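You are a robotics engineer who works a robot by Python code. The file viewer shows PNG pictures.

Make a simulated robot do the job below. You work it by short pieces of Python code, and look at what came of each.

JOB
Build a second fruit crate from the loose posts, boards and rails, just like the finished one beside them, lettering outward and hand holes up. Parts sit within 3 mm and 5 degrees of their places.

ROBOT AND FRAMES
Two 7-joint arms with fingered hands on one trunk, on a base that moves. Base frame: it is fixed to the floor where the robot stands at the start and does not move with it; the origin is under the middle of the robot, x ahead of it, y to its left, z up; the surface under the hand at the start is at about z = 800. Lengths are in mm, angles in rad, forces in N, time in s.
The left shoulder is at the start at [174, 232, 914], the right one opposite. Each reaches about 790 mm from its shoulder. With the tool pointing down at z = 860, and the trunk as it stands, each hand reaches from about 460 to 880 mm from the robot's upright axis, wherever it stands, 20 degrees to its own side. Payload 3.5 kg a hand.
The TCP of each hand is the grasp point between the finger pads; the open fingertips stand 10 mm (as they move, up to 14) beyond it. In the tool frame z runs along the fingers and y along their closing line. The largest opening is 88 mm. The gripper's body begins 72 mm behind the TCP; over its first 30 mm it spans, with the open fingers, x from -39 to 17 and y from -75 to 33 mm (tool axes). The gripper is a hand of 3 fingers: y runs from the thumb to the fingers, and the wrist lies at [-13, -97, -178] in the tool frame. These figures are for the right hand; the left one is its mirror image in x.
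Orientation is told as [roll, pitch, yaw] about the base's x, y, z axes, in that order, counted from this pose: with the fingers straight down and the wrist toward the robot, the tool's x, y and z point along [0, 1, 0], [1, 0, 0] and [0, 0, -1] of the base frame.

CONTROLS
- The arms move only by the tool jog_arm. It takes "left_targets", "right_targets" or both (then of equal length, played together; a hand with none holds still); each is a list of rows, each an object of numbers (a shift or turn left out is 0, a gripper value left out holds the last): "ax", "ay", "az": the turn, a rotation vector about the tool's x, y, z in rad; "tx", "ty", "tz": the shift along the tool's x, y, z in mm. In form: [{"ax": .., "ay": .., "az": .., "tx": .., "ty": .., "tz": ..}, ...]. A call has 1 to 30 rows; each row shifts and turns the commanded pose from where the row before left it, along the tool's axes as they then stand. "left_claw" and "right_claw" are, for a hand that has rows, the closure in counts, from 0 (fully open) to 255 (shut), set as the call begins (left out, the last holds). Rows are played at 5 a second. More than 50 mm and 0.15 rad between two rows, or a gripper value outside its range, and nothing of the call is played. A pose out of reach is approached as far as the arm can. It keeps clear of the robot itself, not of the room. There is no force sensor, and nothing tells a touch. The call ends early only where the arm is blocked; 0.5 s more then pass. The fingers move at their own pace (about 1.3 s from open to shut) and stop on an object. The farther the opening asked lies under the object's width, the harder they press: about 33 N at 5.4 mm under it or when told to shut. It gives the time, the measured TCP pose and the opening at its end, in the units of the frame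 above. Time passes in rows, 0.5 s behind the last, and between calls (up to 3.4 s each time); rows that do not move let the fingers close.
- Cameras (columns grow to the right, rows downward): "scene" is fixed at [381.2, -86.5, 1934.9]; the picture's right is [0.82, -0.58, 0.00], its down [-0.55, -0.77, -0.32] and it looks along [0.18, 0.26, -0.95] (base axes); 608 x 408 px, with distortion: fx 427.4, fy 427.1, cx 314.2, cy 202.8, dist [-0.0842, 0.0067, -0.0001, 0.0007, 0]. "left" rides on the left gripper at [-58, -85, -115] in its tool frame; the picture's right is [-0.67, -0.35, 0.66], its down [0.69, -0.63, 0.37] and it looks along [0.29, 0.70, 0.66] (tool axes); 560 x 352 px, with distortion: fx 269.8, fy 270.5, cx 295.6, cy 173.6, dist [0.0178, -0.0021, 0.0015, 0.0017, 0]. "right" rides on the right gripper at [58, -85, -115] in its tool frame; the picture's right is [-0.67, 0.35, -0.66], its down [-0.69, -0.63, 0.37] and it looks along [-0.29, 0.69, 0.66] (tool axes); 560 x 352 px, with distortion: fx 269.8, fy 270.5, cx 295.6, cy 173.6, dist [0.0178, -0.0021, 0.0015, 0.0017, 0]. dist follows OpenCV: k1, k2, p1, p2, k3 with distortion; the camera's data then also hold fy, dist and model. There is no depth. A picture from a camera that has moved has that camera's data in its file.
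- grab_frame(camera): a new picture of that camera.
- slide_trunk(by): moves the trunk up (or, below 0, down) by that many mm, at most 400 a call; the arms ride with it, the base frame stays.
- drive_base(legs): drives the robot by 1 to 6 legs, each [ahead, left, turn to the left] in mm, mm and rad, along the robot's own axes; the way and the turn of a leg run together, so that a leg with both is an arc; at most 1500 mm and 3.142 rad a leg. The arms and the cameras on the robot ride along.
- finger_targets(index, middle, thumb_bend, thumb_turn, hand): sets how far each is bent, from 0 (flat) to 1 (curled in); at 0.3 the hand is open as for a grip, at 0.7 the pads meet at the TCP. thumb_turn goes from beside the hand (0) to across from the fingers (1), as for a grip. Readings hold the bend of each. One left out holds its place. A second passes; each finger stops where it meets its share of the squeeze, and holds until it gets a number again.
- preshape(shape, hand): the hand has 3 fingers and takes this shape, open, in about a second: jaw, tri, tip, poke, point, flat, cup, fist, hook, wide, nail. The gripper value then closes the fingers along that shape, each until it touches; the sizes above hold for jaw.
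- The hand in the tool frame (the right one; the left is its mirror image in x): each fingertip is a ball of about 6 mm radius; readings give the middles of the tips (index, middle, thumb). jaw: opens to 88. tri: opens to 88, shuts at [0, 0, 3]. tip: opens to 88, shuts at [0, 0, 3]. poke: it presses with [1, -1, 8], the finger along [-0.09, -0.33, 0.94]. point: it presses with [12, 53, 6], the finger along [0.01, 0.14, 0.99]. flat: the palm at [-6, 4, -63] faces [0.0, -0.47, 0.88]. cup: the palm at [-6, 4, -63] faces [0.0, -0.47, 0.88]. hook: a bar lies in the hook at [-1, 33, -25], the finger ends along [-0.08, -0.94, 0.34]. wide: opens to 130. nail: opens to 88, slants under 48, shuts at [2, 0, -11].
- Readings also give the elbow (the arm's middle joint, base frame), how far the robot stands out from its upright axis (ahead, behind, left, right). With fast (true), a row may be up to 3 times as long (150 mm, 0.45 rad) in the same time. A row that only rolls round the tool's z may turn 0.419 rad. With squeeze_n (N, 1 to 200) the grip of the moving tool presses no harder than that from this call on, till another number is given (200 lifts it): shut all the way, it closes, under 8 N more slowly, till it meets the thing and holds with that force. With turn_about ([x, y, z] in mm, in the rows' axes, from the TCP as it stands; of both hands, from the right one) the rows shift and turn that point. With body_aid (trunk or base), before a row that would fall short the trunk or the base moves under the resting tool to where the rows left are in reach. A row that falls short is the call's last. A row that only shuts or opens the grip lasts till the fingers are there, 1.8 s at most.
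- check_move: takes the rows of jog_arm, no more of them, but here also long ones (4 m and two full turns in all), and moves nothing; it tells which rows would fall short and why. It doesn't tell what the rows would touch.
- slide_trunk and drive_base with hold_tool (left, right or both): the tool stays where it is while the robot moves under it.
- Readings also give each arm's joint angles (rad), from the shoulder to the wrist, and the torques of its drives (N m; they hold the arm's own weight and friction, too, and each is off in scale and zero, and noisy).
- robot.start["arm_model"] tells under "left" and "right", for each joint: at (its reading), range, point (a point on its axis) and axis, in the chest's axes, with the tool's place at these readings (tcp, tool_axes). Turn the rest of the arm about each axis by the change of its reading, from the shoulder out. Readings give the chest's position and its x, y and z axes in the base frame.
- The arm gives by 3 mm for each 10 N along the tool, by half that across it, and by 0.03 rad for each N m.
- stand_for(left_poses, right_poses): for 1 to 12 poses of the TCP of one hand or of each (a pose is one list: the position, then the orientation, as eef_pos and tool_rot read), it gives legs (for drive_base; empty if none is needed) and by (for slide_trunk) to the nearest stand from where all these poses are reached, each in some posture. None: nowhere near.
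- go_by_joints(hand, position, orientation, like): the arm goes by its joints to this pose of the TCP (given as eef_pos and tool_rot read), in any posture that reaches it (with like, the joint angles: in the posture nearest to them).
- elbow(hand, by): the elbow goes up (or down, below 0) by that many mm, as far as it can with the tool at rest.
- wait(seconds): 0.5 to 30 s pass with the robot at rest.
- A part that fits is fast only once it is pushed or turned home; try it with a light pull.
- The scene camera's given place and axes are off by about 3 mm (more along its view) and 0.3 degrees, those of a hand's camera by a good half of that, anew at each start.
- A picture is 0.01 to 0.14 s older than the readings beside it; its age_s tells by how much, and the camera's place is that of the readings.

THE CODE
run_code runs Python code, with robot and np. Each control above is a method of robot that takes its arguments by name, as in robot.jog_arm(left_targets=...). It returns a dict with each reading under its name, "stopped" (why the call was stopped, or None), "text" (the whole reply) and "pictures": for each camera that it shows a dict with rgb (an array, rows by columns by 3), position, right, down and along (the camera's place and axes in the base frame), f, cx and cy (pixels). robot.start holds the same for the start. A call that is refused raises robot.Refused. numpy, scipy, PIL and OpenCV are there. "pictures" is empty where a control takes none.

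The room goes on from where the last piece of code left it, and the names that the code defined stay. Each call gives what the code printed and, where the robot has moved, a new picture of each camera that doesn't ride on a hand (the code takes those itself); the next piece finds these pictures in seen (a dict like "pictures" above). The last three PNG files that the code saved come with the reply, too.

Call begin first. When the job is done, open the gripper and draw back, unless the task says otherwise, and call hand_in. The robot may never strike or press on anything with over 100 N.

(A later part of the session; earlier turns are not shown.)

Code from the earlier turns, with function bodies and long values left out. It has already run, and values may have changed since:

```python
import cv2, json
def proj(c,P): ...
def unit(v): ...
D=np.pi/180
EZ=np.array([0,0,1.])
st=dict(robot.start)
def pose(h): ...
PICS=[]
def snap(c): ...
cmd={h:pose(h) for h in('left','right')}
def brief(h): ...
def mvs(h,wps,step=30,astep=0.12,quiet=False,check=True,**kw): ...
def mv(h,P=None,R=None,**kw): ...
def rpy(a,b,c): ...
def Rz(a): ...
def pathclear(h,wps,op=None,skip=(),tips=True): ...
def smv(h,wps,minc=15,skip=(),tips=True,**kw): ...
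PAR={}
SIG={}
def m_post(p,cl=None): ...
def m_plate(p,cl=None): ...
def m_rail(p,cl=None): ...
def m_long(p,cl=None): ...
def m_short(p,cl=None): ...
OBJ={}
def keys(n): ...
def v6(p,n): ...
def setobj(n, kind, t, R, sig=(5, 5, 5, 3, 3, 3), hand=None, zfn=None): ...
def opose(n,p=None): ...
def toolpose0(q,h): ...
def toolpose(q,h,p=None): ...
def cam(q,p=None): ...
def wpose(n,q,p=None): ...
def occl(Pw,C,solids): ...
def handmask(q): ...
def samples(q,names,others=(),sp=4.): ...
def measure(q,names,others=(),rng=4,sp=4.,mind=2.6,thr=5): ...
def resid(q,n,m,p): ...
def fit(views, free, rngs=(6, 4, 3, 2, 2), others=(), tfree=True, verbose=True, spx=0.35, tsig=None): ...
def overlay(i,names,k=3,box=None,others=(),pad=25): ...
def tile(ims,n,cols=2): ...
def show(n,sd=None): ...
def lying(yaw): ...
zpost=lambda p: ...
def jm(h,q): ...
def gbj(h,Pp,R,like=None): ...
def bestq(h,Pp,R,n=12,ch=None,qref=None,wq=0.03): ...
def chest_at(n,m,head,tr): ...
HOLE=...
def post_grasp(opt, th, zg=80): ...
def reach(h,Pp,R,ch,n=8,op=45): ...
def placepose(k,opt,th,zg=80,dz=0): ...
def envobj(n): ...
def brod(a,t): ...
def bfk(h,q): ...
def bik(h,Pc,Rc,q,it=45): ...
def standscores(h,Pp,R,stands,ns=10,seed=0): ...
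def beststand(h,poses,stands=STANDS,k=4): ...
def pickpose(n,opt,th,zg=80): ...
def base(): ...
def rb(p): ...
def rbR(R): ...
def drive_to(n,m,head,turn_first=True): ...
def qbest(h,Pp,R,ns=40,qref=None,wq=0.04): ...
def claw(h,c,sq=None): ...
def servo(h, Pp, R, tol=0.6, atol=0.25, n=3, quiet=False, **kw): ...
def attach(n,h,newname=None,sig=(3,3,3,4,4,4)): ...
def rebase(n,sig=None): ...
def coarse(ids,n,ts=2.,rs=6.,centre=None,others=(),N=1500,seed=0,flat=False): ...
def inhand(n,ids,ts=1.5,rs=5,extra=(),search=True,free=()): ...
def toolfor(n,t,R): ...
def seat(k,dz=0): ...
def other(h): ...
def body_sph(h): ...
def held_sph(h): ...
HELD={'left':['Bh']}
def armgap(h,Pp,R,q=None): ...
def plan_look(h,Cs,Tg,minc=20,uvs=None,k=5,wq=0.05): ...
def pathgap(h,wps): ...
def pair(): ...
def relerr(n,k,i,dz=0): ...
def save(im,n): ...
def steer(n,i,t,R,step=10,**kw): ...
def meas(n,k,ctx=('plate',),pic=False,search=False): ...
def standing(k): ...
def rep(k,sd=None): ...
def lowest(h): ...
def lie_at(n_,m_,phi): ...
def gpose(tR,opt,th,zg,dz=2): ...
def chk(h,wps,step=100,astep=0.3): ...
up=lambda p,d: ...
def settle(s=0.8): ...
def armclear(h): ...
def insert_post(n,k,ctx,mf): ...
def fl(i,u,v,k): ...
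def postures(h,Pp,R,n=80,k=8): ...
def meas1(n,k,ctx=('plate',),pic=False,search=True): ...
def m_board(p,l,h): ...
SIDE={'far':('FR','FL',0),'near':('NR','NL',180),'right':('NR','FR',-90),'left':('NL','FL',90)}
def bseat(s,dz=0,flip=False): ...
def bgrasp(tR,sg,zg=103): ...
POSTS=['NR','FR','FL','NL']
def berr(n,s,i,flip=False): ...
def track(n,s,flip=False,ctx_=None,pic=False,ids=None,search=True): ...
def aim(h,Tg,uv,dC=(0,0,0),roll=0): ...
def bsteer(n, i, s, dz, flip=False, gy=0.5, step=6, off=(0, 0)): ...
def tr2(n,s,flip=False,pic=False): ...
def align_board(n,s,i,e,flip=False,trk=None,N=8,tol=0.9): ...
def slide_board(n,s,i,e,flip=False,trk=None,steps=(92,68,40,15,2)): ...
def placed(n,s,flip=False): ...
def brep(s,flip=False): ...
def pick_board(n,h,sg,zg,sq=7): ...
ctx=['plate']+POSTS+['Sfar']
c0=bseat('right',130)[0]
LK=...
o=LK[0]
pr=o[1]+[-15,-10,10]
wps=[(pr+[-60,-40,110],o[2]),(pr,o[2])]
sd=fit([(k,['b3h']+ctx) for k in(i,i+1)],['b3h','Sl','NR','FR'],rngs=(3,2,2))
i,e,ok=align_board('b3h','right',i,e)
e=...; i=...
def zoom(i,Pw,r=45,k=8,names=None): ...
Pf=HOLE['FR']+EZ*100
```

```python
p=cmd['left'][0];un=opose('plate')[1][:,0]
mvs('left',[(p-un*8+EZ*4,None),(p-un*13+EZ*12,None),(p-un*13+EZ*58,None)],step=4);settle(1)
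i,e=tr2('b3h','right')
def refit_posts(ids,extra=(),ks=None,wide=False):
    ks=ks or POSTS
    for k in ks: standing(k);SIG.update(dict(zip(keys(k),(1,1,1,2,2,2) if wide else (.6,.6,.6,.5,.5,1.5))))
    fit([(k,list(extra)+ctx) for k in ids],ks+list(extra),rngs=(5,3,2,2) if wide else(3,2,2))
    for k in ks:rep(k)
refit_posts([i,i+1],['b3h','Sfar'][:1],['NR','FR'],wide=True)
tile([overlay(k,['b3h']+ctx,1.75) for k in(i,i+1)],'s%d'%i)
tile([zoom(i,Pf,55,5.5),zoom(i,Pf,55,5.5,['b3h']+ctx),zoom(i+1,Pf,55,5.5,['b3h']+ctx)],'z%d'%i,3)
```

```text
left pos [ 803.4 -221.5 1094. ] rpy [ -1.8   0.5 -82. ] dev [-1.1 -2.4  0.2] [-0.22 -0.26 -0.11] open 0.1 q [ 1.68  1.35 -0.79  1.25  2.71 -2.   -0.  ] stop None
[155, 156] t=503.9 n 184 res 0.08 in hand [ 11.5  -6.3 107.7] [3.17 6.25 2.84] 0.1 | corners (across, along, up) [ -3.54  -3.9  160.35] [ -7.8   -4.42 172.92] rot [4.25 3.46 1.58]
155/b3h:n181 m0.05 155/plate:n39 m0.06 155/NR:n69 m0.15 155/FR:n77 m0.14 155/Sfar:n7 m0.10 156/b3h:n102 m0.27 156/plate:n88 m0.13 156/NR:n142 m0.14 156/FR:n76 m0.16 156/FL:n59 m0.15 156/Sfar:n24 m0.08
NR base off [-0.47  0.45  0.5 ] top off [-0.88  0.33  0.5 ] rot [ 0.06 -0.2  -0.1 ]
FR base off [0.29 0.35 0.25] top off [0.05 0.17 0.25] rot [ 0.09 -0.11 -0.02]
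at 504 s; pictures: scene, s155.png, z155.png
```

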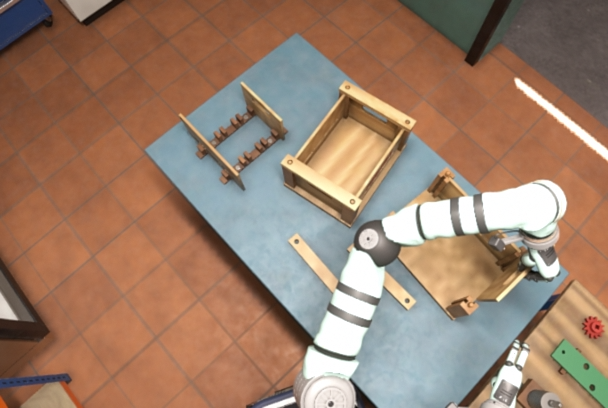

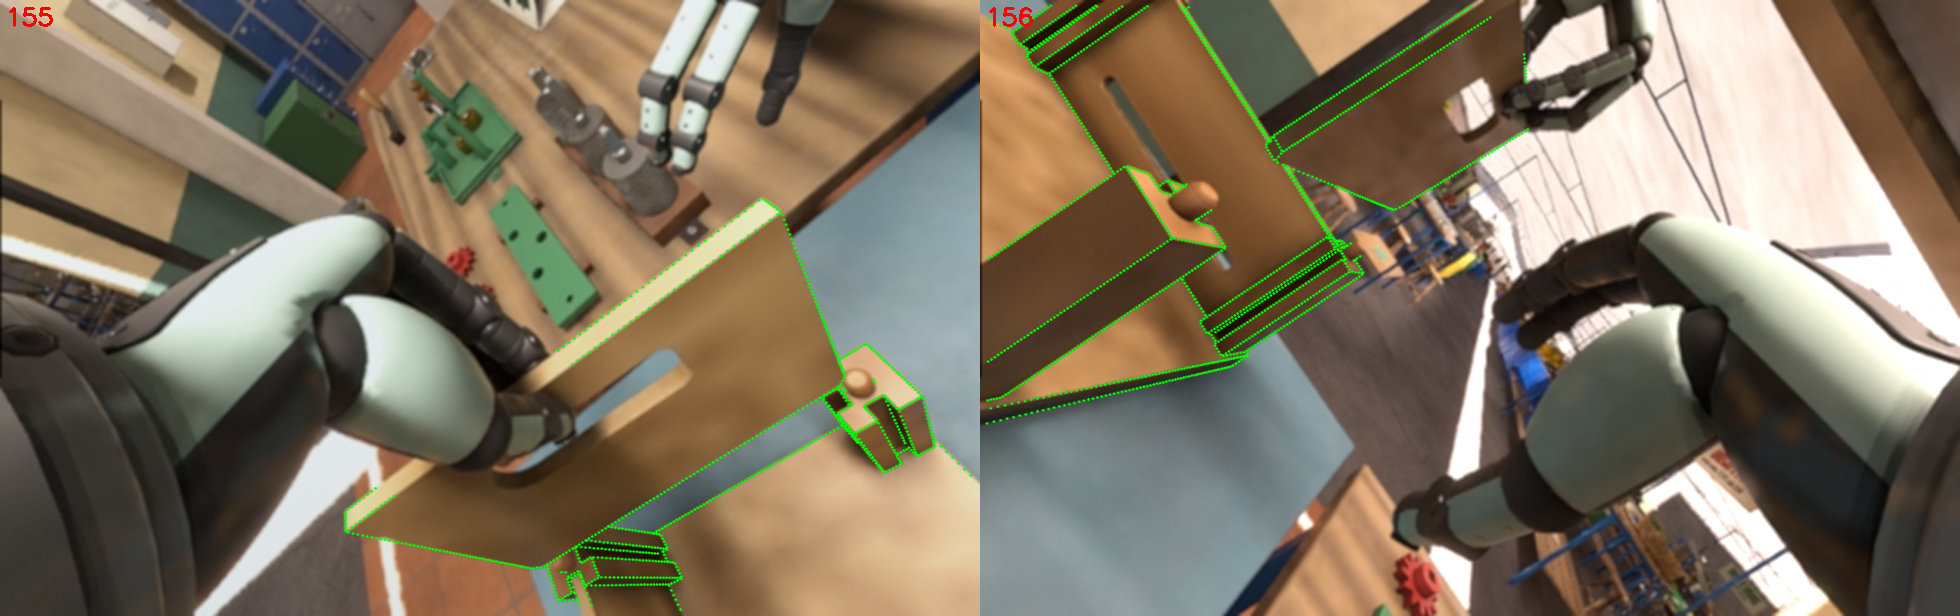

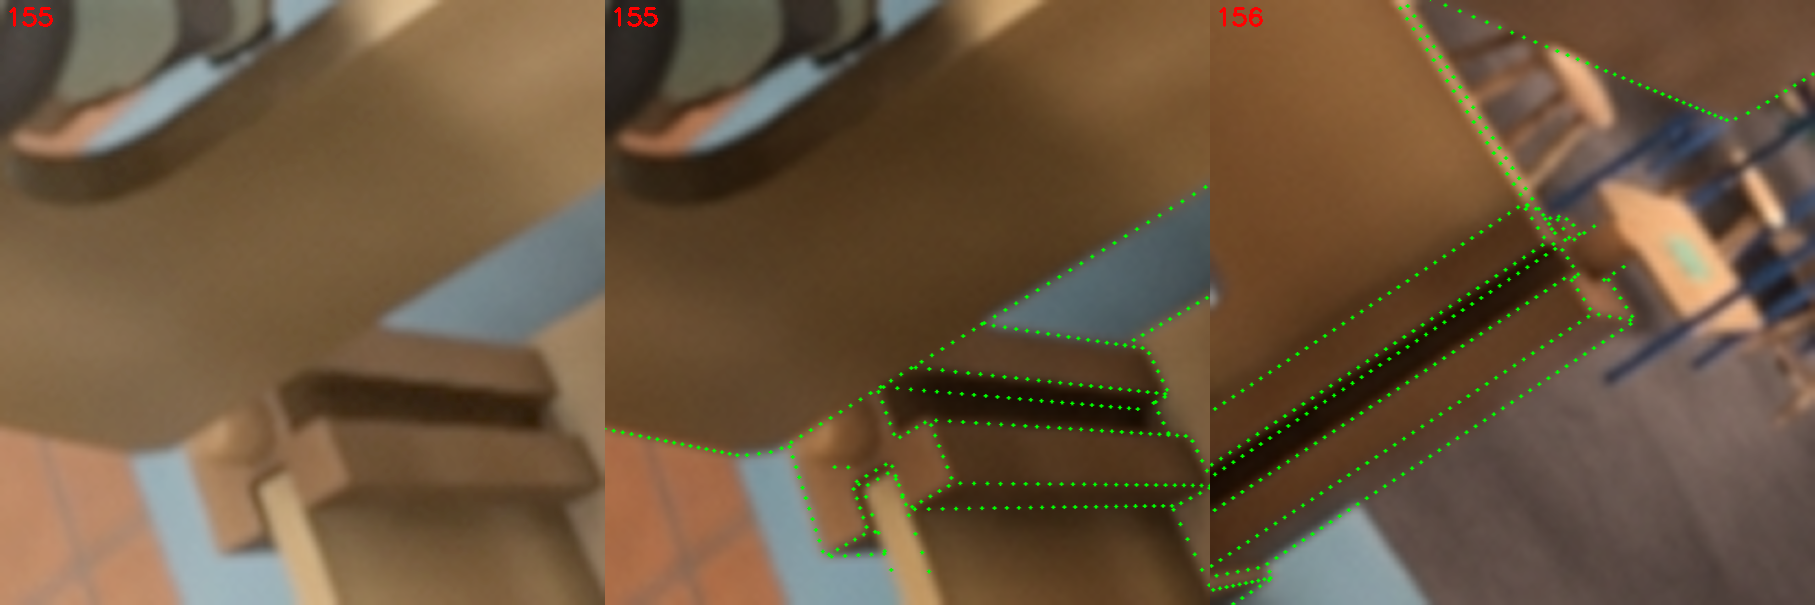

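```python
def enter_board(n,s,i,e,flip=False,trk=None,tries=5):
    trk=trk or tr2;h=OBJ[n]['hand']
    for t in range(tries):
        for k in range(8):
            lat=np.abs(e[:,0]).max();al=np.abs(e[:,1]).max();z=e[:,2]
            if z.max()<126.5 and z.min()>120.5 and lat<0.75 and al<1.5 and abs(z[0]-z[1])<2: break
            dz=141 if(z.min()>133 and(al>2.5 or abs(z[0]-z[1])>4)) else(128 if(z.mean()>132 or z.mean()<124.5 or lat>2) else 123.3)
            bsteer(n,i,s,dz,flip,gy=0.4);settle(.5);i,e=trk(n,s,flip)
        else: print('not aligned');return i,e,False
        bsteer(n,i,s,114.5,flip,gy=0.,step=4);settle(.5);i,e=trk(n,s,flip)
        if e[:,2].max()<118 and np.abs(e[:,0]).max()<1.8: return i,e,True
        print('caught; back up');mv(h,cmd[h][0]+EZ*13,step=5,quiet=True);settle(.6);i,e=trk(n,s,flip)
    return i,e,False
bsteer('b3h',i,'right',150,step=8);settle(.6);i,e=tr2('b3h','right')
i,e,ok=enter_board('b3h','right',i,e,tries=2);print(ok)
tile([overlay(k,['b3h']+ctx,1.75) for k in(i,i+1)],'s%d'%i)
```

```text
[157, 158] t=505.6 n 165 res 0.07 in hand [  8.4   2.4 108.9] [-1.57  4.83  7.14] 0.1 | corners (across, along, up) [  3.51  -1.95 152.  ] [ 15.69  -2.44 148.02] rot [-1.47 -3.09 -4.12]
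[159, 160] t=507.2 n 161 res 0.10 in hand [  8.2   2.2 108.7] [-1.47  4.74  6.68] 0.1 | corners (across, along, up) [ -0.6   -1.61 128.9 ] [ -2.06  -1.62 128.25] rot [-0.21 -1.9   0.5 ]
[161, 162] t=508.3 n 161 res 0.10 in hand [  8.    2.3 108.8] [-1.46  4.66  6.66] 0.1 | corners (across, along, up) [  0.48   0.75 127.42] [  0.46   0.75 128.01] rot [ 0.2  -1.14  0.  ]
[163, 164] t=509.2 n 167 res 0.08 in hand [  7.2   2.6 109. ] [-1.7   4.53  5.05] 0.1 | corners (across, along, up) [  2.84  -1.29 124.21] [ -1.91  -1.36 123.13] rot [-0.35 -1.03  1.63]
[165, 166] t=510.4 n 163 res 0.07 in hand [  7.1   2.7 109. ] [-1.77  4.46  4.88] 0.1 | corners (across, along, up) [  0.19   0.81 127.44] [ -0.58   0.81 127.68] rot [ 0.08 -0.34  0.27]
[167, 168] t=511.4 n 163 res 0.07 in hand [  7.3   2.7 109. ] [-1.75  4.54  4.83] 0.1 | corners (across, along, up) [ -0.56  -0.36 123.93] [  0.03  -0.36 124.14] rot [ 0.07 -0.34 -0.2 ]
[169, 170] t=512.7 n 164 res 0.07 in hand [  7.1   2.1 109.1] [-1.43  4.46  4.9 ] 0.1 | corners (across, along, up) [  0.73   0.43 114.04] [  0.08   0.43 113.8 ] rot [-0.08 -0.08  0.22]
True
at 513 s; pictures: scene, s169.png
```

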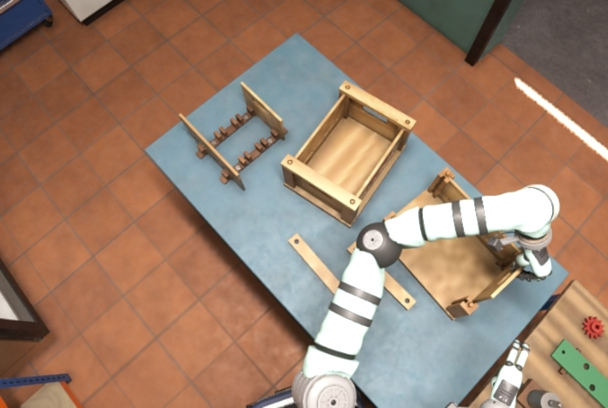

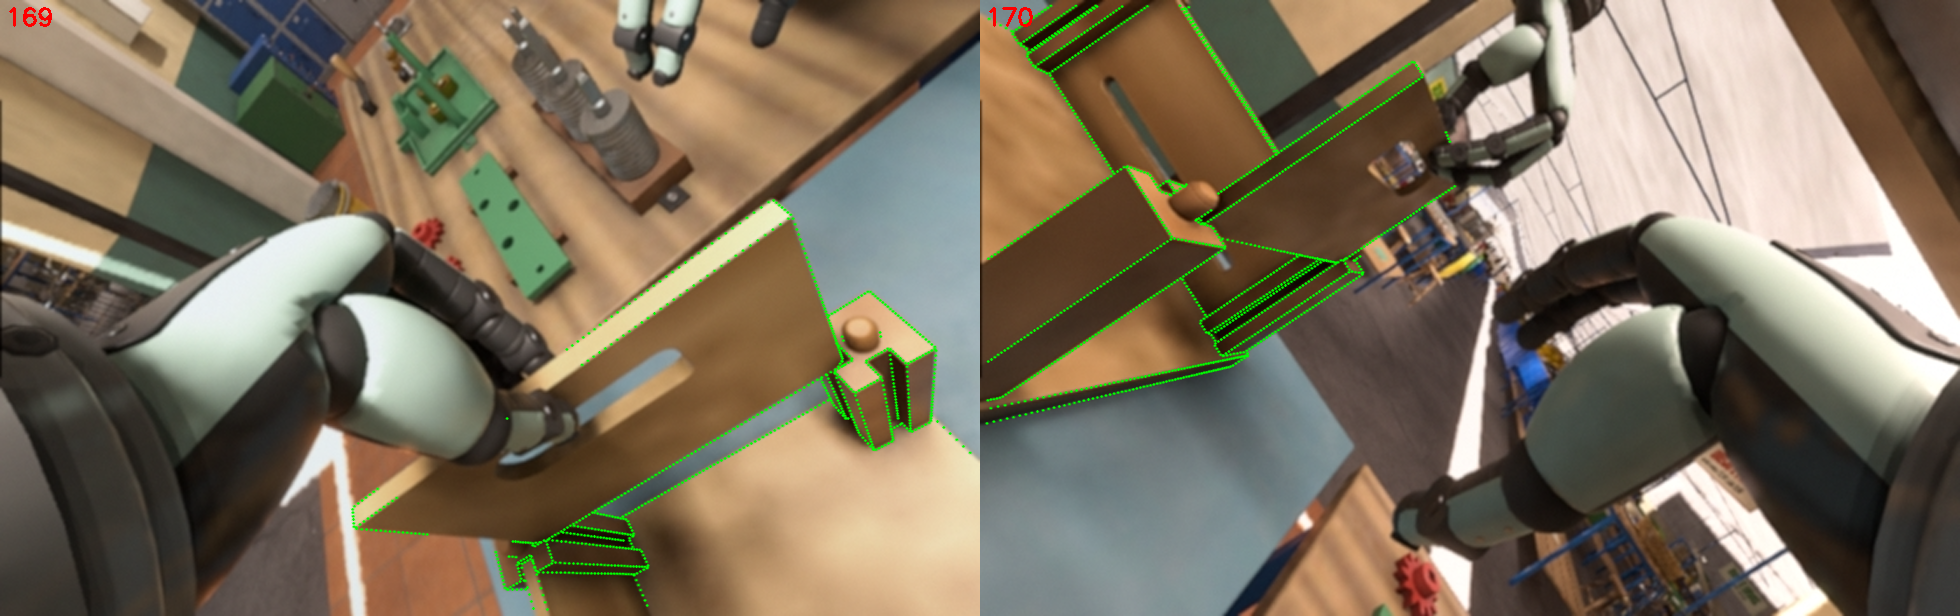

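```python
def finish_board(n,s,e,flip=False,two=True):
    global ctx
    h=OBJ[n]['hand']
    mv(h,cmd[h][0]-EZ*(e[:,2].mean()+0.7),step=5);settle(.5)
    claw(h,165);settle(.6);HELD[h]=[]
    mv(h,cmd[h][0]+EZ*55,step=15);settle(.7)
    ids=list(pair()) if two else [snap(h)['id']]
    m=placed(n,s,flip);fit([(k,[m]+ctx) for k in ids],[m],rngs=(4,3,2,2));brep(s,flip);ctx=ctx+[m]
    tile([overlay(k,ctx,1.75) for k in ids],'s%d'%ids[0],len(ids))
i,e,ok=slide_board('b3h','right',i,e,steps=(104,88,62,32));print(ok)
if ok: finish_board('b3h','right',e)
else: tile([overlay(k,['b3h']+ctx,1.75) for k in(i,i+1)],'s%d'%i)
```

```text
[171, 172] t=514.0 n 161 res 0.06 in hand [  7.3   2.5 109. ] [-1.68  4.56  4.66] 0.1 | corners (across, along, up) [  0.28  -0.16 103.97] [  0.15  -0.16 103.93] rot [-0.02 -0.34  0.04]
[173, 174] t=515.4 n 155 res 0.07 in hand [  7.5   3.2 108.6] [-2.01  4.73  4.03] 0.1 | corners (across, along, up) [ 0.76  0.84 87.9 ] [-0.94  0.83 88.98] rot [ 0.37 -0.24  0.58]
[175, 176] t=516.9 n 148 res 0.07 in hand [  9.    3.4 108.3] [-2.17  5.52  3.54] 0.1 | corners (across, along, up) [ 0.61  0.91 61.41] [-0.84  0.89 63.23] rot [ 0.62 -0.17  0.49]
[177, 178] t=518.8 n 141 res 0.10 in hand [  9.7   1.9 109. ] [-1.05  5.61  3.52] 0.1 | corners (across, along, up) [-1.17  0.83 30.77] [-1.01  0.83 30.98] rot [ 0.07  1.03 -0.06]
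True
left pos [ 818.3 -218.8  927.3] rpy [ -5.6   2.6 -83.1] dev [ 0.4 -0.6  0.7] [ 0.01  0.03 -0.1 ] open 0.1 q [ 1.29  1.28 -0.73  1.33  2.5  -1.71 -0.27] stop None
left opening 30.8 [[-4.9, 21.2, 2.6], [9.8, 22.0, 3.4], [-0.2, -22.4, 2.4]] [0.56, 0.56, 0.57, 1.0] None
left pos [ 817.7 -219.8  981.1] rpy [ -5.4   2.5 -83.3] dev [-0.2 -1.6 -0.5] [-0.08 -0.16 -0.28] open 30.8 q [ 1.42  1.3  -0.75  1.28  2.58 -1.84 -0.17] stop None
179/Sright:n101 m0.11 179/plate:n9 m0.12 179/NR:n163 m0.17 179/FR:n38 m0.28 179/Sfar:n13 m0.10 180/Sright:n58 m0.08 180/plate:n79 m0.13 180/NR:n123 m0.20 180/FR:n60 m0.10 180/FL:n58 m0.13 180/Sfar:n17 m0.08
Sright top corners off [array([-1.06, -0.61,  0.45]), array([-0.39, -0.61,  0.58])] rot [ 0.04 -0.05 -0.23]
at 525 s; pictures: scene, s179.png
```

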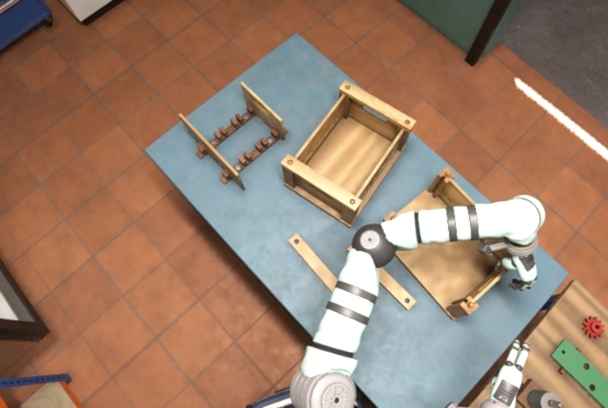

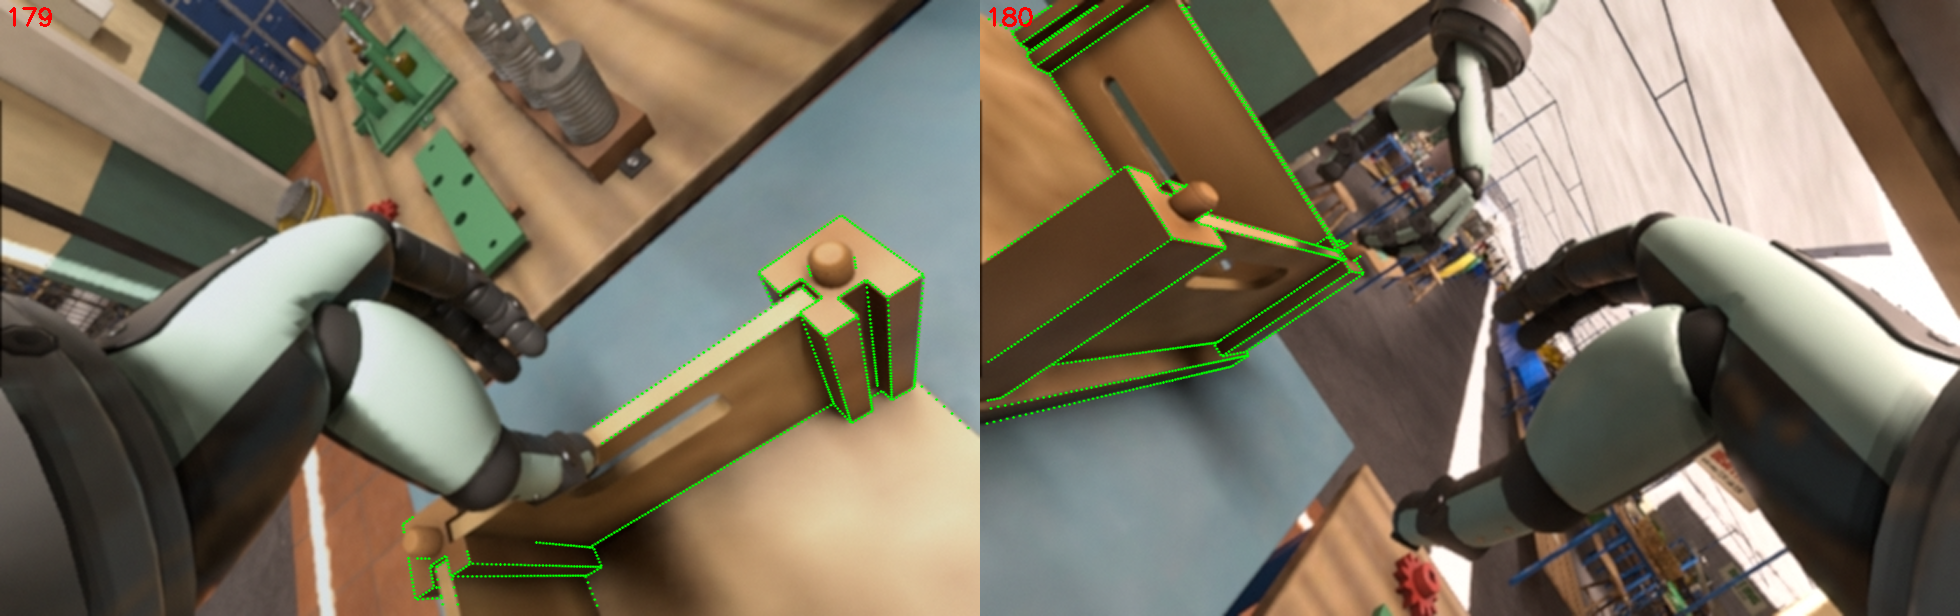

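```python
def park():
    p,R=cmd['right']
    smv('right',[(p+(EZ*max(0,1090-p[2])),None),(rb([480,-260,1140]),rbR(rpy(0,10,20)))],step=40,astep=0.14,minc=10)
    p,R=cmd['left']
    smv('left',[(p+(EZ*max(0,1060-p[2])),None),(rb([560,330,1120]),rbR(rpy(0,0,0)))],step=40,astep=0.14,minc=10)
    print(lowest('left'),lowest('right'))
park()
drive_to(60,-380,-25);drive_to(90,100,0)
pp=bgrasp(opose('b4'),1,110)
wps=[up(pp,170),up(pp,62)];print(chk('left',wps+[pp,up(pp,200)],step=40),pathclear('left',wps+[pp],op=30,skip=('b4',)))
smv('left',wps,claw=165,step=35);settle(1)
a=snap('left');rebase('b4')
sd=fit([(a['id'],['b4']),(138,['b4']),(71,['b4'])],['b4'],rngs=(4,3,2),others=['b3']);show('b4',sd);print(v6(PAR,'T%dl'%a['id']))
save(overlay(a['id'],['b4'],2),'l%d'%a['id'])
```

```text
right pos [ 553.7 -749.5 1140.6] rpy [-0.1 10.1  2.9] dev [1.7 1.3 0.6] [-0.12  0.08 -0.16] open 66.8 q [ 1.69  1.36 -0.54  1.78  2.58 -2.37  1.42] stop None
left pos [ 798.7 -210.3 1121. ] rpy [ -0.1  -0.2 -17. ] dev [-1.4 -0.7  1. ] [-0.12 -0.2  -0.06] open 30.9 q [ 1.82  1.54 -0.96  1.7   2.1  -1.8   1.19] stop None
1095 1077
base n,m,head 58.7 -380.1 -24.9 chest [159.6, -378.8, 1063.8] out [613.0, 260.0, 549.0, 540.0]
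base n,m,head 96.0 94.8 -0.4 chest [124.7, 114.7, 1063.6] out [614.0, 249.0, 549.0, 540.0]
every row is in reach (12 rows) (np.float64(68.2), 'rack', 1)
left pos [633.2 513.3 980.3] rpy [ 0.  -0.1  7.7] dev [ 2.  -1.2  0.1] [ 0.01 -0.16 -0.22] open 30.9 q [ 1.5   1.47 -0.98  1.75  1.74 -1.42  1.11] stop None
181/b4:n122 m0.10 138/b4:n71 m0.04 71/b4:n106 m0.06
b4 t [631.25 514.16 808.25] x [0.99, 0.138, -0.002] z [0.002, -0.0, 1.0] yaw 7.95 d [ 0.18 -0.29  0.    0.    0.05 -0.01] sd [0.37 0.3  0.   0.   0.09 0.08]
[-0.2  -0.17 -0.01 -0.05 -0.    0.01]
at 543 s; pictures: scene, l181.png
```

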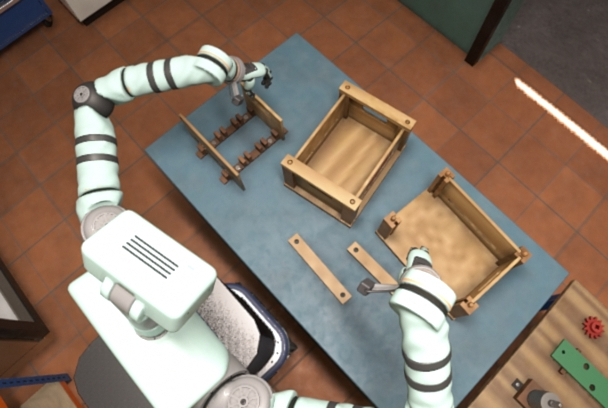

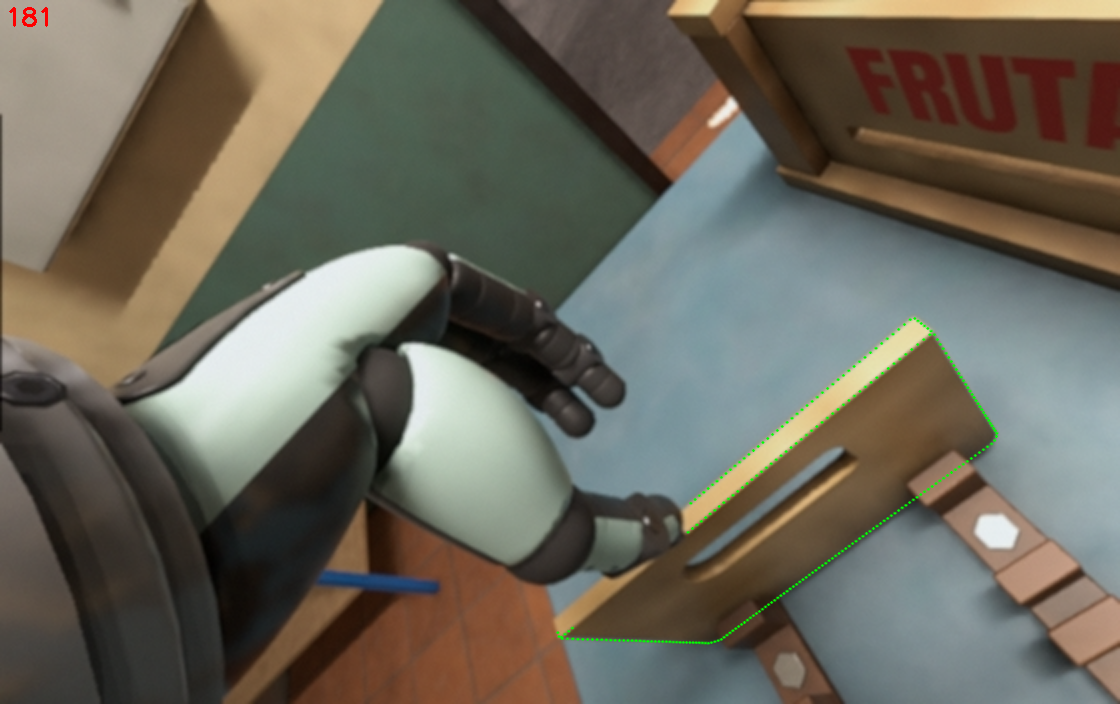

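```python
pick_board('b4','left',1,108.5)
t,R=opose('b4h');assert abs(t[2]-108.5)<3
smv('left',[(cmd['left'][0]+EZ*165,None)],step=25,minc=5,skip=('b4',));print(lowest('left'),lowest('right'))
drive_to(70,-150,0);drive_to(112,-150,-25)
a=snap('left');inhand('b4h',[a['id']],rs=2,ts=1);print(st['left_opening'],st['left_fingertips'],pose('left')[0])
pl=toolfor('b4h',*bseat('left',170,True));wps=[(pl[0]+[-10,0,20],pl[1]),pl]
print(chk('left',wps+[up(pl,-172)],step=40,astep=0.15),pathclear('left',wps+[up(pl,-172)],op=10),pathgap('left',wps+[up(pl,-172)]))
```

```text
servo err [ 0.9 -0.9  0.9] [-0.01  0.06  0.19]
at grip [ 0.17 -1.66  0.15]
left opening 0.5 [[-5.6, 2.7, 3.2], [8.7, 4.8, 2.7], [0.1, -12.3, 2.5]] [0.68, 0.71, 0.66, 1.0] None
0.0 [[-5.6, 2.7, 3.2], [8.7, 4.8, 2.7], [0.1, -12.3, 2.5]]
182/b4h:n174 m0.09
b4h t [ -0.93  -3.72 107.9 ] x [-0.088, 0.996, 0.002] z [0.013, 0.003, -1.0] yaw 95.02 d [-0.74 -0.5  -1.49 -0.27 -1.07  0.57] sd [0.1  0.09 0.16 0.06 0.07 0.05]
0.4 [[-5.6, 2.7, 3.2], [8.4, 5.9, 2.6], [0.1, -12.3, 2.5]]
left pos [ 631.4  514.  1125.3] rpy [-0.   0.1  8.1] dev [ 1.4 -1.9 -0.7] [ 0.3  -0.07  0.07] open 0.5 q [ 1.83  1.39 -0.94  1.49  2.04 -1.84  1.13] stop None
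1004 1076
base n,m,head 65.0 -146.2 -0.5 chest [131.9, -130.9, 1064.3] out [645.0, 255.0, 528.0, 540.0]
base n,m,head 112.2 -152.5 -24.8 chest [177.7, -148.4, 1064.2] out [645.0, 243.0, 528.0, 540.0]
183/b4h:n172 m0.06
b4h t [  1.07  -3.63 107.91] x [-0.105, 0.994, 0.007] z [-0.005, 0.006, -1.0] yaw 96.05 d [-0.09  0.02  0.22  0.08 -0.15  0.06] sd [0.1  0.09 0.14 0.05 0.07 0.05]
0.9 [[-4.4, 3.4, 3.6], [9.3, 5.5, 2.2], [-0.8, -11.1, 2.3]] [ 803.2    6.1 1127.3]
every row is in reach (14 rows) (np.float64(37.2), 'crate', 23) 478
at 563 s; pictures: scene, l182.png
```

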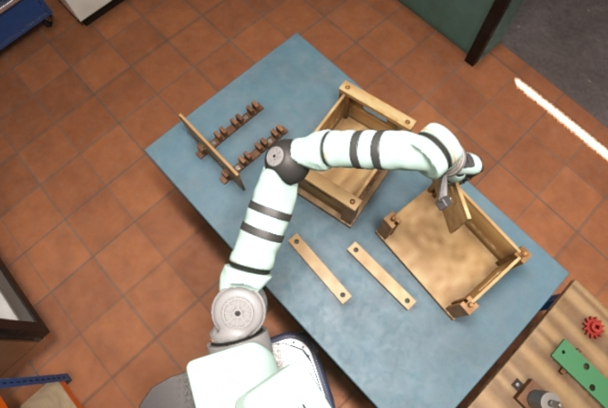

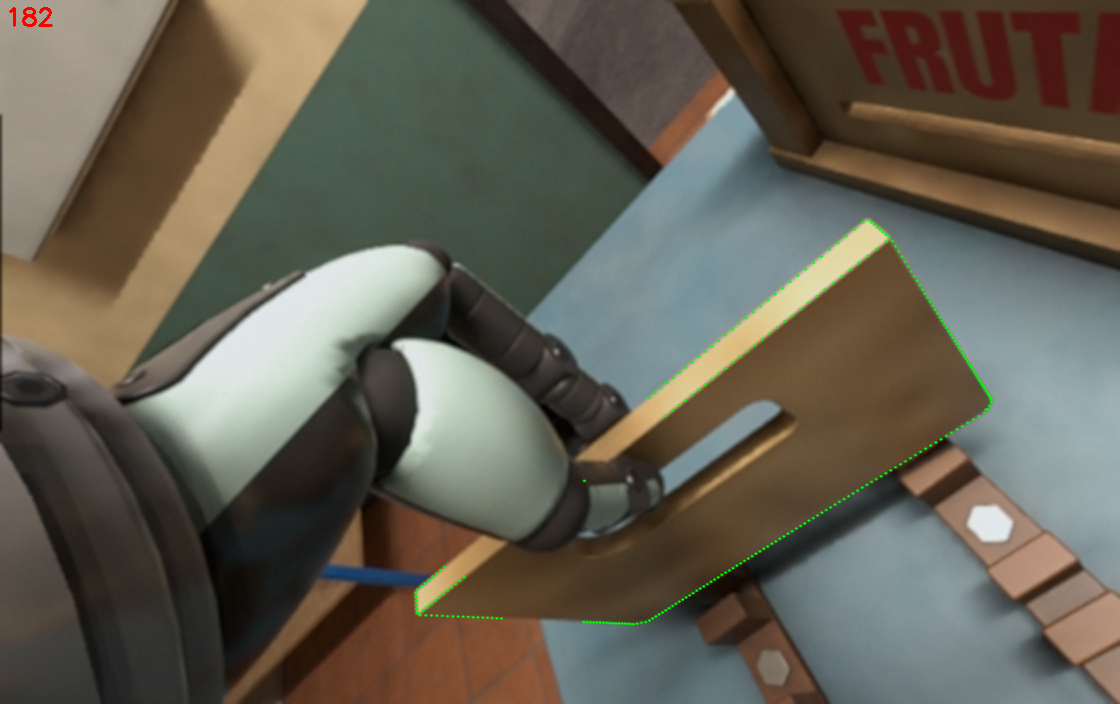

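```python
smv('left',wps,step=25,astep=0.1);settle(1);print(armclear('left'),st['left_elbow'])
i,e=track('b4h','left',True,pic=True)
c0=bseat('left',130)[0]
LK=plan_look('right',[[560,-40,1010],[540,-60,1020],[580,-90,1020],[540,-110,1020],[520,-20,1000]],c0,minc=35,k=6,uvs=[(150,160),(190,130)])
```

```text
left pos [ 799.7   43.3 1094.1] rpy [ -0.2  -0.6 -80.2] dev [ 0.1 -1.9 -1.7] [-0.21 -0.1   0.21] open 1.0 q [ 1.64  1.29 -0.69  1.04  2.67 -2.11 -0.08] stop None
(119, 'crate', 4) [554.6, 212.9, 1126.6]
[184] t=566.8 n 183 res 0.06 in hand [  0.7  -5.5 108. ] [1.65 0.32 3.1 ] 1.5 | corners (across, along, up) [  2.99  -0.23 166.98] [ -5.2   -0.43 167.15] rot [0.03 1.11 2.8 ]
0.42 [692. -71. 994.] [-12. -38.  28.] [ 1.71  0.23 -1.16  1.69  0.63 -1.47  1.57] [ 540.  -60. 1020.] (190, 130) (np.float64(94.4), 'NL') 62
0.42 [ 688. -100.  977.] [  8. -38.  20.] [ 1.43  0.29 -0.95  1.8   0.56 -1.25  1.43] [ 540. -110. 1020.] (190, 130) (np.float64(98.8), 'NR') 94
0.42 [ 694.  -63. 1016.] [-35. -33.  46.] [ 1.8   0.2  -1.17  1.65  0.65 -1.47  1.26] [ 540.  -60. 1020.] (190, 130) (np.float64(95.5), 'NL') 41
0.42 [ 694.  -61. 1029.] [-30. -44.  44.] [ 1.74  0.23 -1.18  1.71  0.44 -1.4   1.44] [ 540.  -60. 1020.] (150, 160) (np.float64(110.6), 'NL') 47
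0.42 [ 694.  -63. 1016.] [-35. -33.  46.] [ 1.81  0.21 -1.19  1.65  0.66 -1.46  1.28] [ 540.  -60. 1020.] (190, 130) (np.float64(95.5), 'NL') 41
0.41 [692. -71. 994.] [-12. -38.  28.] [ 1.78  0.26 -1.23  1.69  0.65 -1.44  1.65] [ 540.  -60. 1020.] (190, 130) (np.float64(94.4), 'NL') 62
at 567 s; pictures: scene, s184.png
```

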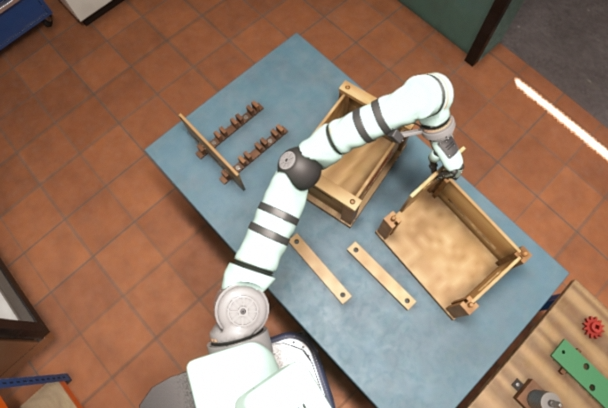

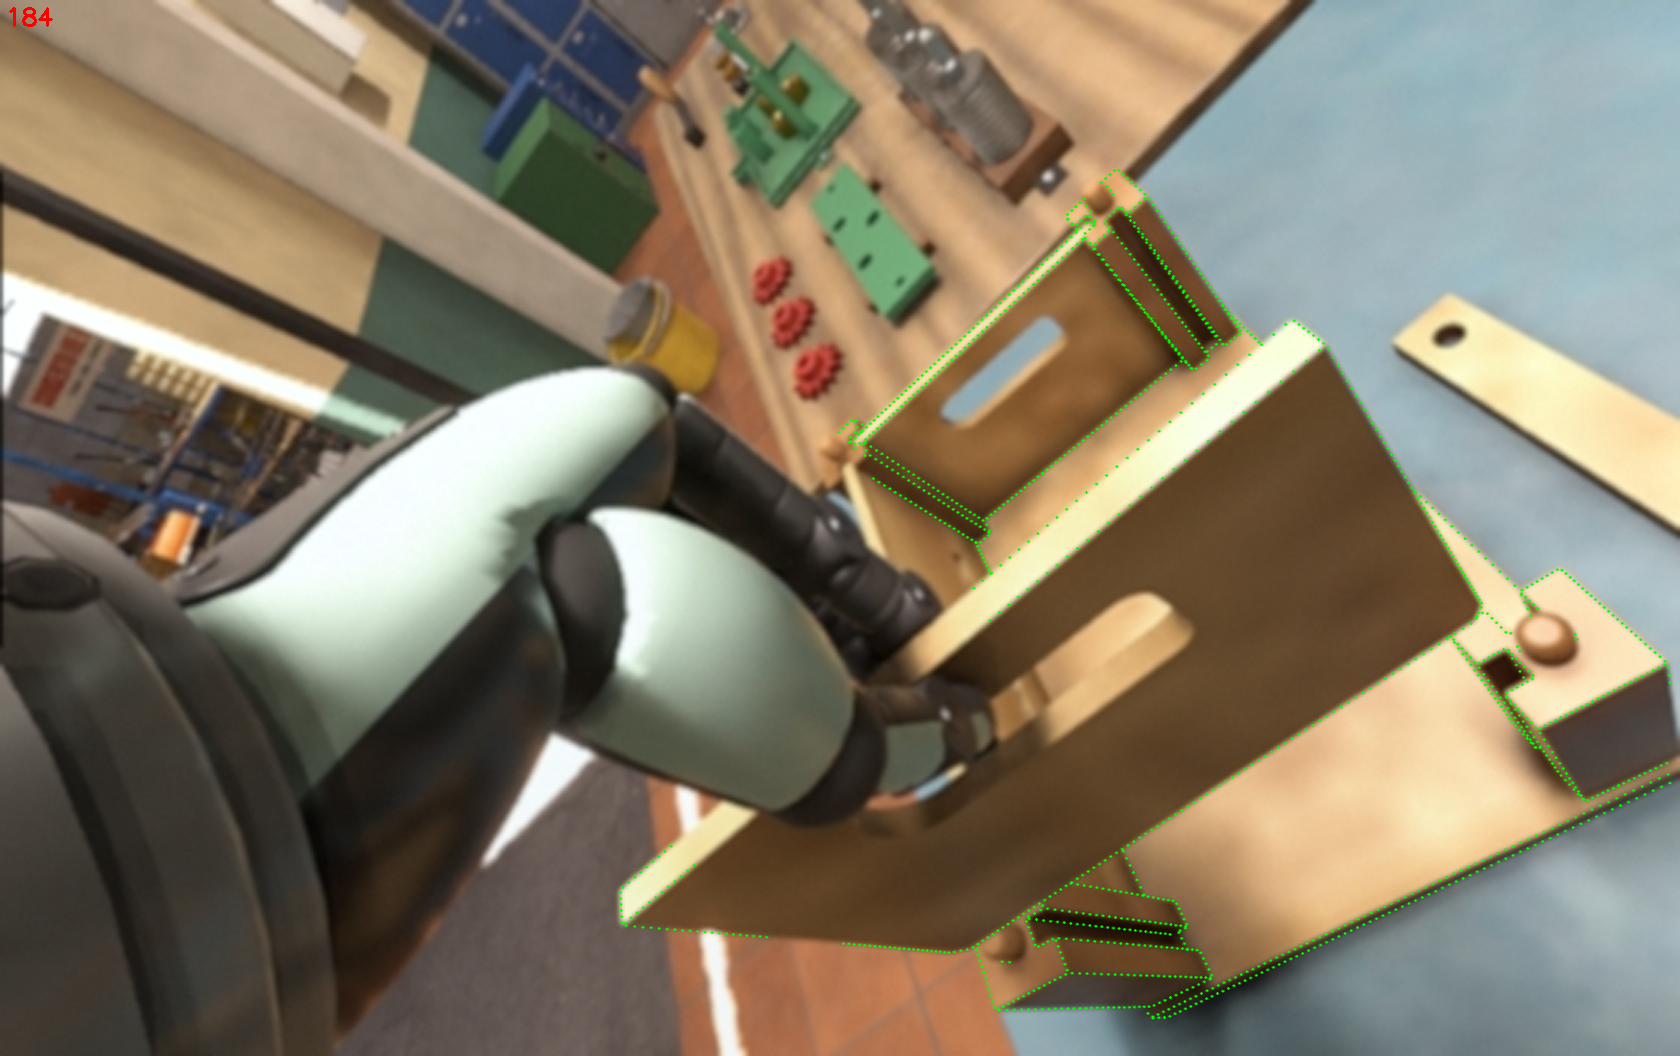

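```python
def ptop(k): t,R=opose(k);p=t+R[:,2]*120;return np.r_[p[:2],HOLE[k][2]]
def bseat(s,dz=0,flip=False):
    a,b,y=SIDE[s];R=opose('plate')[1]@Rz((y+180*flip)*D);pa,pb=ptop(a),ptop(b)
    d=unit(pb-pa);d=d*np.sign(d@R[:,1]);return (pa+pb)/2+EZ*dz,np.c_[np.cross(d,EZ),d,EZ]
o=LK[0];pr=o[1]+[-15,-10,10]
wps=[(pr+[-60,-60,110],o[2]),(pr,o[2])]
print(chk('right',wps,step=40,astep=0.14),pathclear('right',wps),pathgap('right',wps))
smv('right',wps,step=40,astep=0.14);settle(1);print(armclear('right'),pathgap('left',[(cmd['left'][0]-EZ*172,None)]))
i,e=tr2('b4h','left',True)
refit_posts([i,i+1],['b4h'],['NL','FL'])
bsteer('b4h',i,'left',141,True,step=10);settle(.6);i,e=tr2('b4h','left',True)
i,e,ok=enter_board('b4h','left',i,e,True,tries=2);print(ok,armclear('left'))
tile([overlay(k,['b4h']+ctx,1.75) for k in(i,i+1)],'s%d'%i)
```

```text
every row is in reach (14 rows) (np.float64(107.7), 'NL', 0) 74
right pos [ 675.9  -79.7 1005.1] rpy [-12.3 -38.1  27.8] dev [-0.9  1.5  1.3] [ 0.16 -0.09 -0.05] open 66.8 q [ 1.6   0.21 -1.02  1.8   0.63 -1.6   1.48] stop None
(148, 'table', 4) 105
[185, 186] t=571.8 n 175 res 0.07 in hand [ -0.2  -4.2 108.2] [ 0.84 -0.35  5.25] 1.1 | corners (across, along, up) [  0.57  -1.01 167.57] [ -1.62  -1.03 165.78] rot [-0.61  0.22  0.75]
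185/b4h:n166 m0.06 185/plate:n51 m0.18 185/NR:n73 m0.13 185/FR:n22 m0.46 185/FL:n98 m0.17 185/NL:n55 m0.10 185/Sfar:n8 m0.06 185/Sright:n71 m0.06 186/b4h:n113 m0.18 186/plate:n26 m0.08 186/FR:n17 m0.09 186/FL:n65 m0.09 186/NL:n201 m0.09 186/Sfar:n42 m0.05 186/Sright:n15 m0.19
NL base off [ 0.08 -0.15  0.49] top off [-0.52 -0.47  0.49] rot [ 0.15 -0.28  0.16]
FL base off [ 0.32 -0.26  0.34] top off [ 0.17 -0.53  0.34] rot [ 0.13 -0.07  0.  ]
[187, 188] t=573.6 n 173 res 0.09 in hand [ -0.2  -4.7 108.2] [ 1.11 -0.41  5.42] 1.1 | corners (across, along, up) [ -1.43  -0.95 141.96] [ -0.02  -0.95 141.55] rot [-0.14  0.59 -0.48]
[189, 190] t=575.8 n 171 res 0.09 in hand [ -1.7  -4.5 108.2] [ 0.8  -1.    4.58] 0.3 | corners (across, along, up) [  2.51  -2.37 129.25] [ -0.35  -2.4  127.82] rot [-0.49 -0.09  0.97]
[191, 192] t=577.1 n 174 res 0.10 in hand [ -1.8  -4.5 108.3] [ 0.84 -1.06  4.58] 0.2 | corners (across, along, up) [  0.9    0.62 128.16] [  1.01   0.62 127.87] rot [-0.1  -0.06 -0.04]
[193, 194] t=578.1 n 173 res 0.08 in hand [ -1.8  -5.  108.2] [ 1.06 -1.09  4.62] 0.2 | corners (across, along, up) [ -0.62  -0.74 123.72] [ -0.41  -0.74 123.34] rot [-0.13  0.14 -0.07]
[195, 196] t=579.4 n 170 res 0.09 in hand [ -0.1  -4.  108.2] [ 0.69 -0.12  4.04] 0.7 | corners (across, along, up) [  0.55   1.81 113.47] [ -0.92   1.78 115.95] rot [ 0.85 -0.19  0.5 ]
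True (89, 'crate', 4)
at 579 s; pictures: scene, s195.png
```

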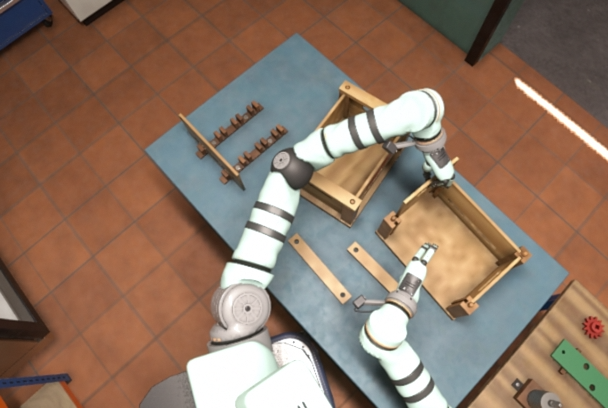

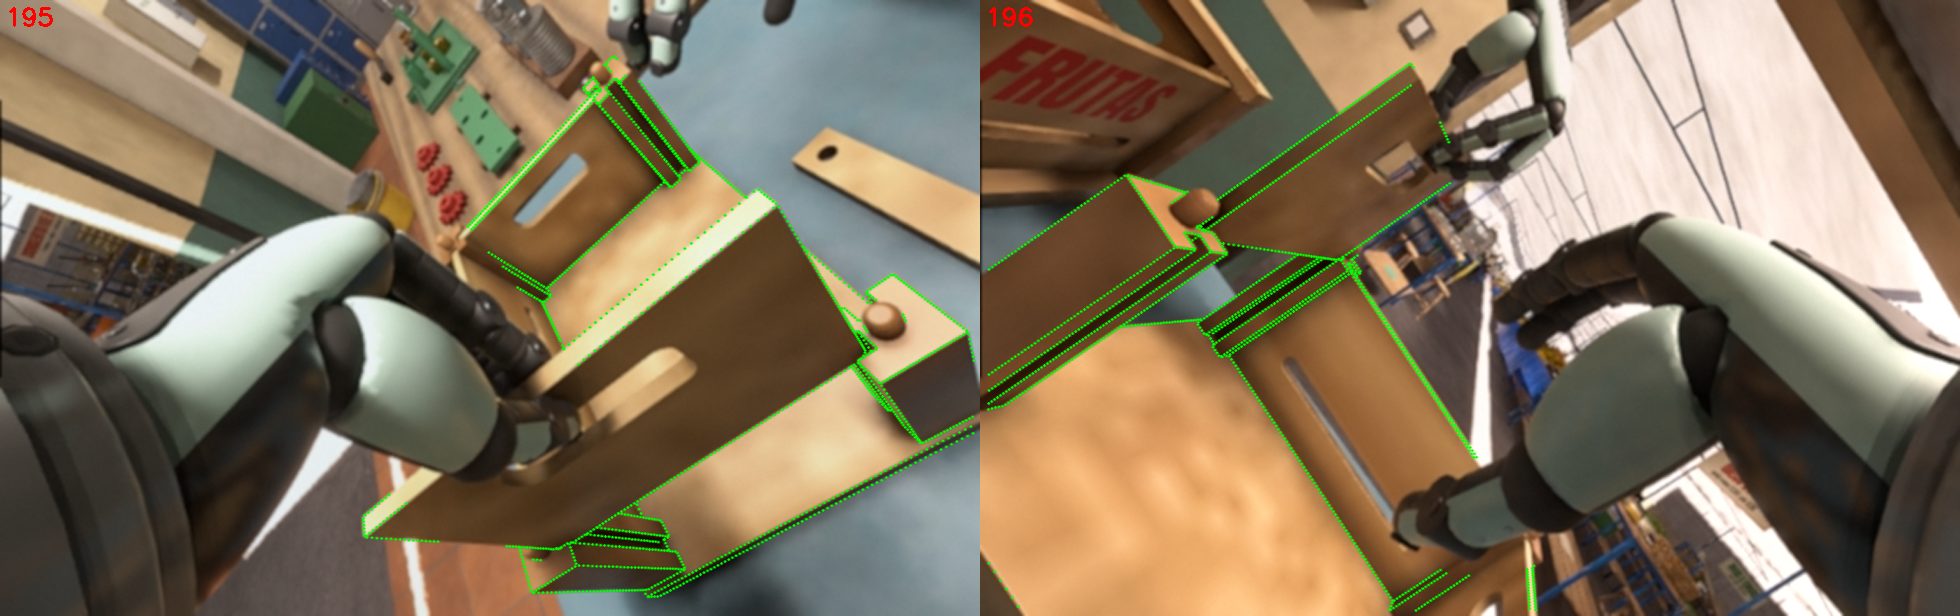

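```python
for dz in(106,90,64,32):
    i,e,ok=slide_board('b4h','left',i,e,True,steps=(dz,));ac=armclear('left');print(ok,ac)
    if not ok or ac[0]<35: ok=False;break
if ok and ac[0]>40: finish_board('b4h','left',e,True)
else: tile([overlay(k,['b4h']+ctx,1.75) for k in(i,i+1)],'s%d'%i)
```

```text
[197, 198] t=580.6 n 168 res 0.10 in hand [  0.6  -4.7 108.3] [1.16 0.26 3.55] 0.7 | corners (across, along, up) [  0.55   1.16 104.47] [ -0.79   1.14 106.41] rot [0.66 0.52 0.46]
True (85, 'crate', 4)
[199, 200] t=582.2 n 162 res 0.10 in hand [  0.9  -4.7 108.3] [1.19 0.45 3.46] 0.7 | corners (across, along, up) [-0.67 -0.13 90.03] [-0.8  -0.13 89.87] rot [-0.05  0.4   0.04]
True (78, 'crate', 4)
[201, 202] t=583.7 n 156 res 0.11 in hand [  0.9  -5.3 108.1] [1.51 0.41 3.26] 0.7 | corners (across, along, up) [ 0.37  1.16 63.85] [-0.33  1.16 64.39] rot [0.18 0.36 0.24]
True (65, 'crate', 4)
[203, 204] t=585.5 n 137 res 0.07 in hand [  1.   -5.4 108.2] [1.52 0.49 3.17] 0.7 | corners (across, along, up) [ 0.27  0.21 32.82] [-0.78  0.21 32.43] rot [-0.13 -0.07  0.36]
True (51, 'crate', 4)
left pos [798.3  45.6 925.4] rpy [ -0.5  -1.6 -82.7] dev [-2.1 -0.8 -0.8] [-0.24 -0.12  0.08] open 0.7 q [ 1.15  1.28 -0.54  1.27  2.45 -1.71 -0.41] stop None
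left opening 30.5 [[-5.7, 21.5, 3.1], [8.8, 21.6, 3.2], [-0.2, -22.1, 3.2]] [0.56, 0.56, 0.57, 1.0] None
left pos [799.9  45.2 980. ] rpy [ -0.6  -1.6 -82.7] dev [-0.5 -1.2 -1.2] [-0.26 -0.    0.07] open 30.6 q [ 1.28  1.3  -0.57  1.22  2.53 -1.84 -0.31] stop None
205/Sleft:n100 m0.13 205/plate:n152 m0.13 205/NR:n65 m0.20 205/FL:n73 m0.14 205/NL:n106 m0.12 205/Sfar:n11 m0.06 205/Sright:n28 m0.08 206/Sleft:n64 m0.07 206/plate:n6 m0.03 206/FR:n19 m0.12 206/FL:n36 m0.85 206/NL:n196 m0.09 206/Sfar:n42 m0.07 206/Sright:n15 m0.22
Sleft top corners off [array([ 0.64, -0.69,  0.41]), array([ 0.62, -0.69,  0.51])] rot [ 0.03 -0.01  0.01]
at 592 s; pictures: scene, s205.png
```

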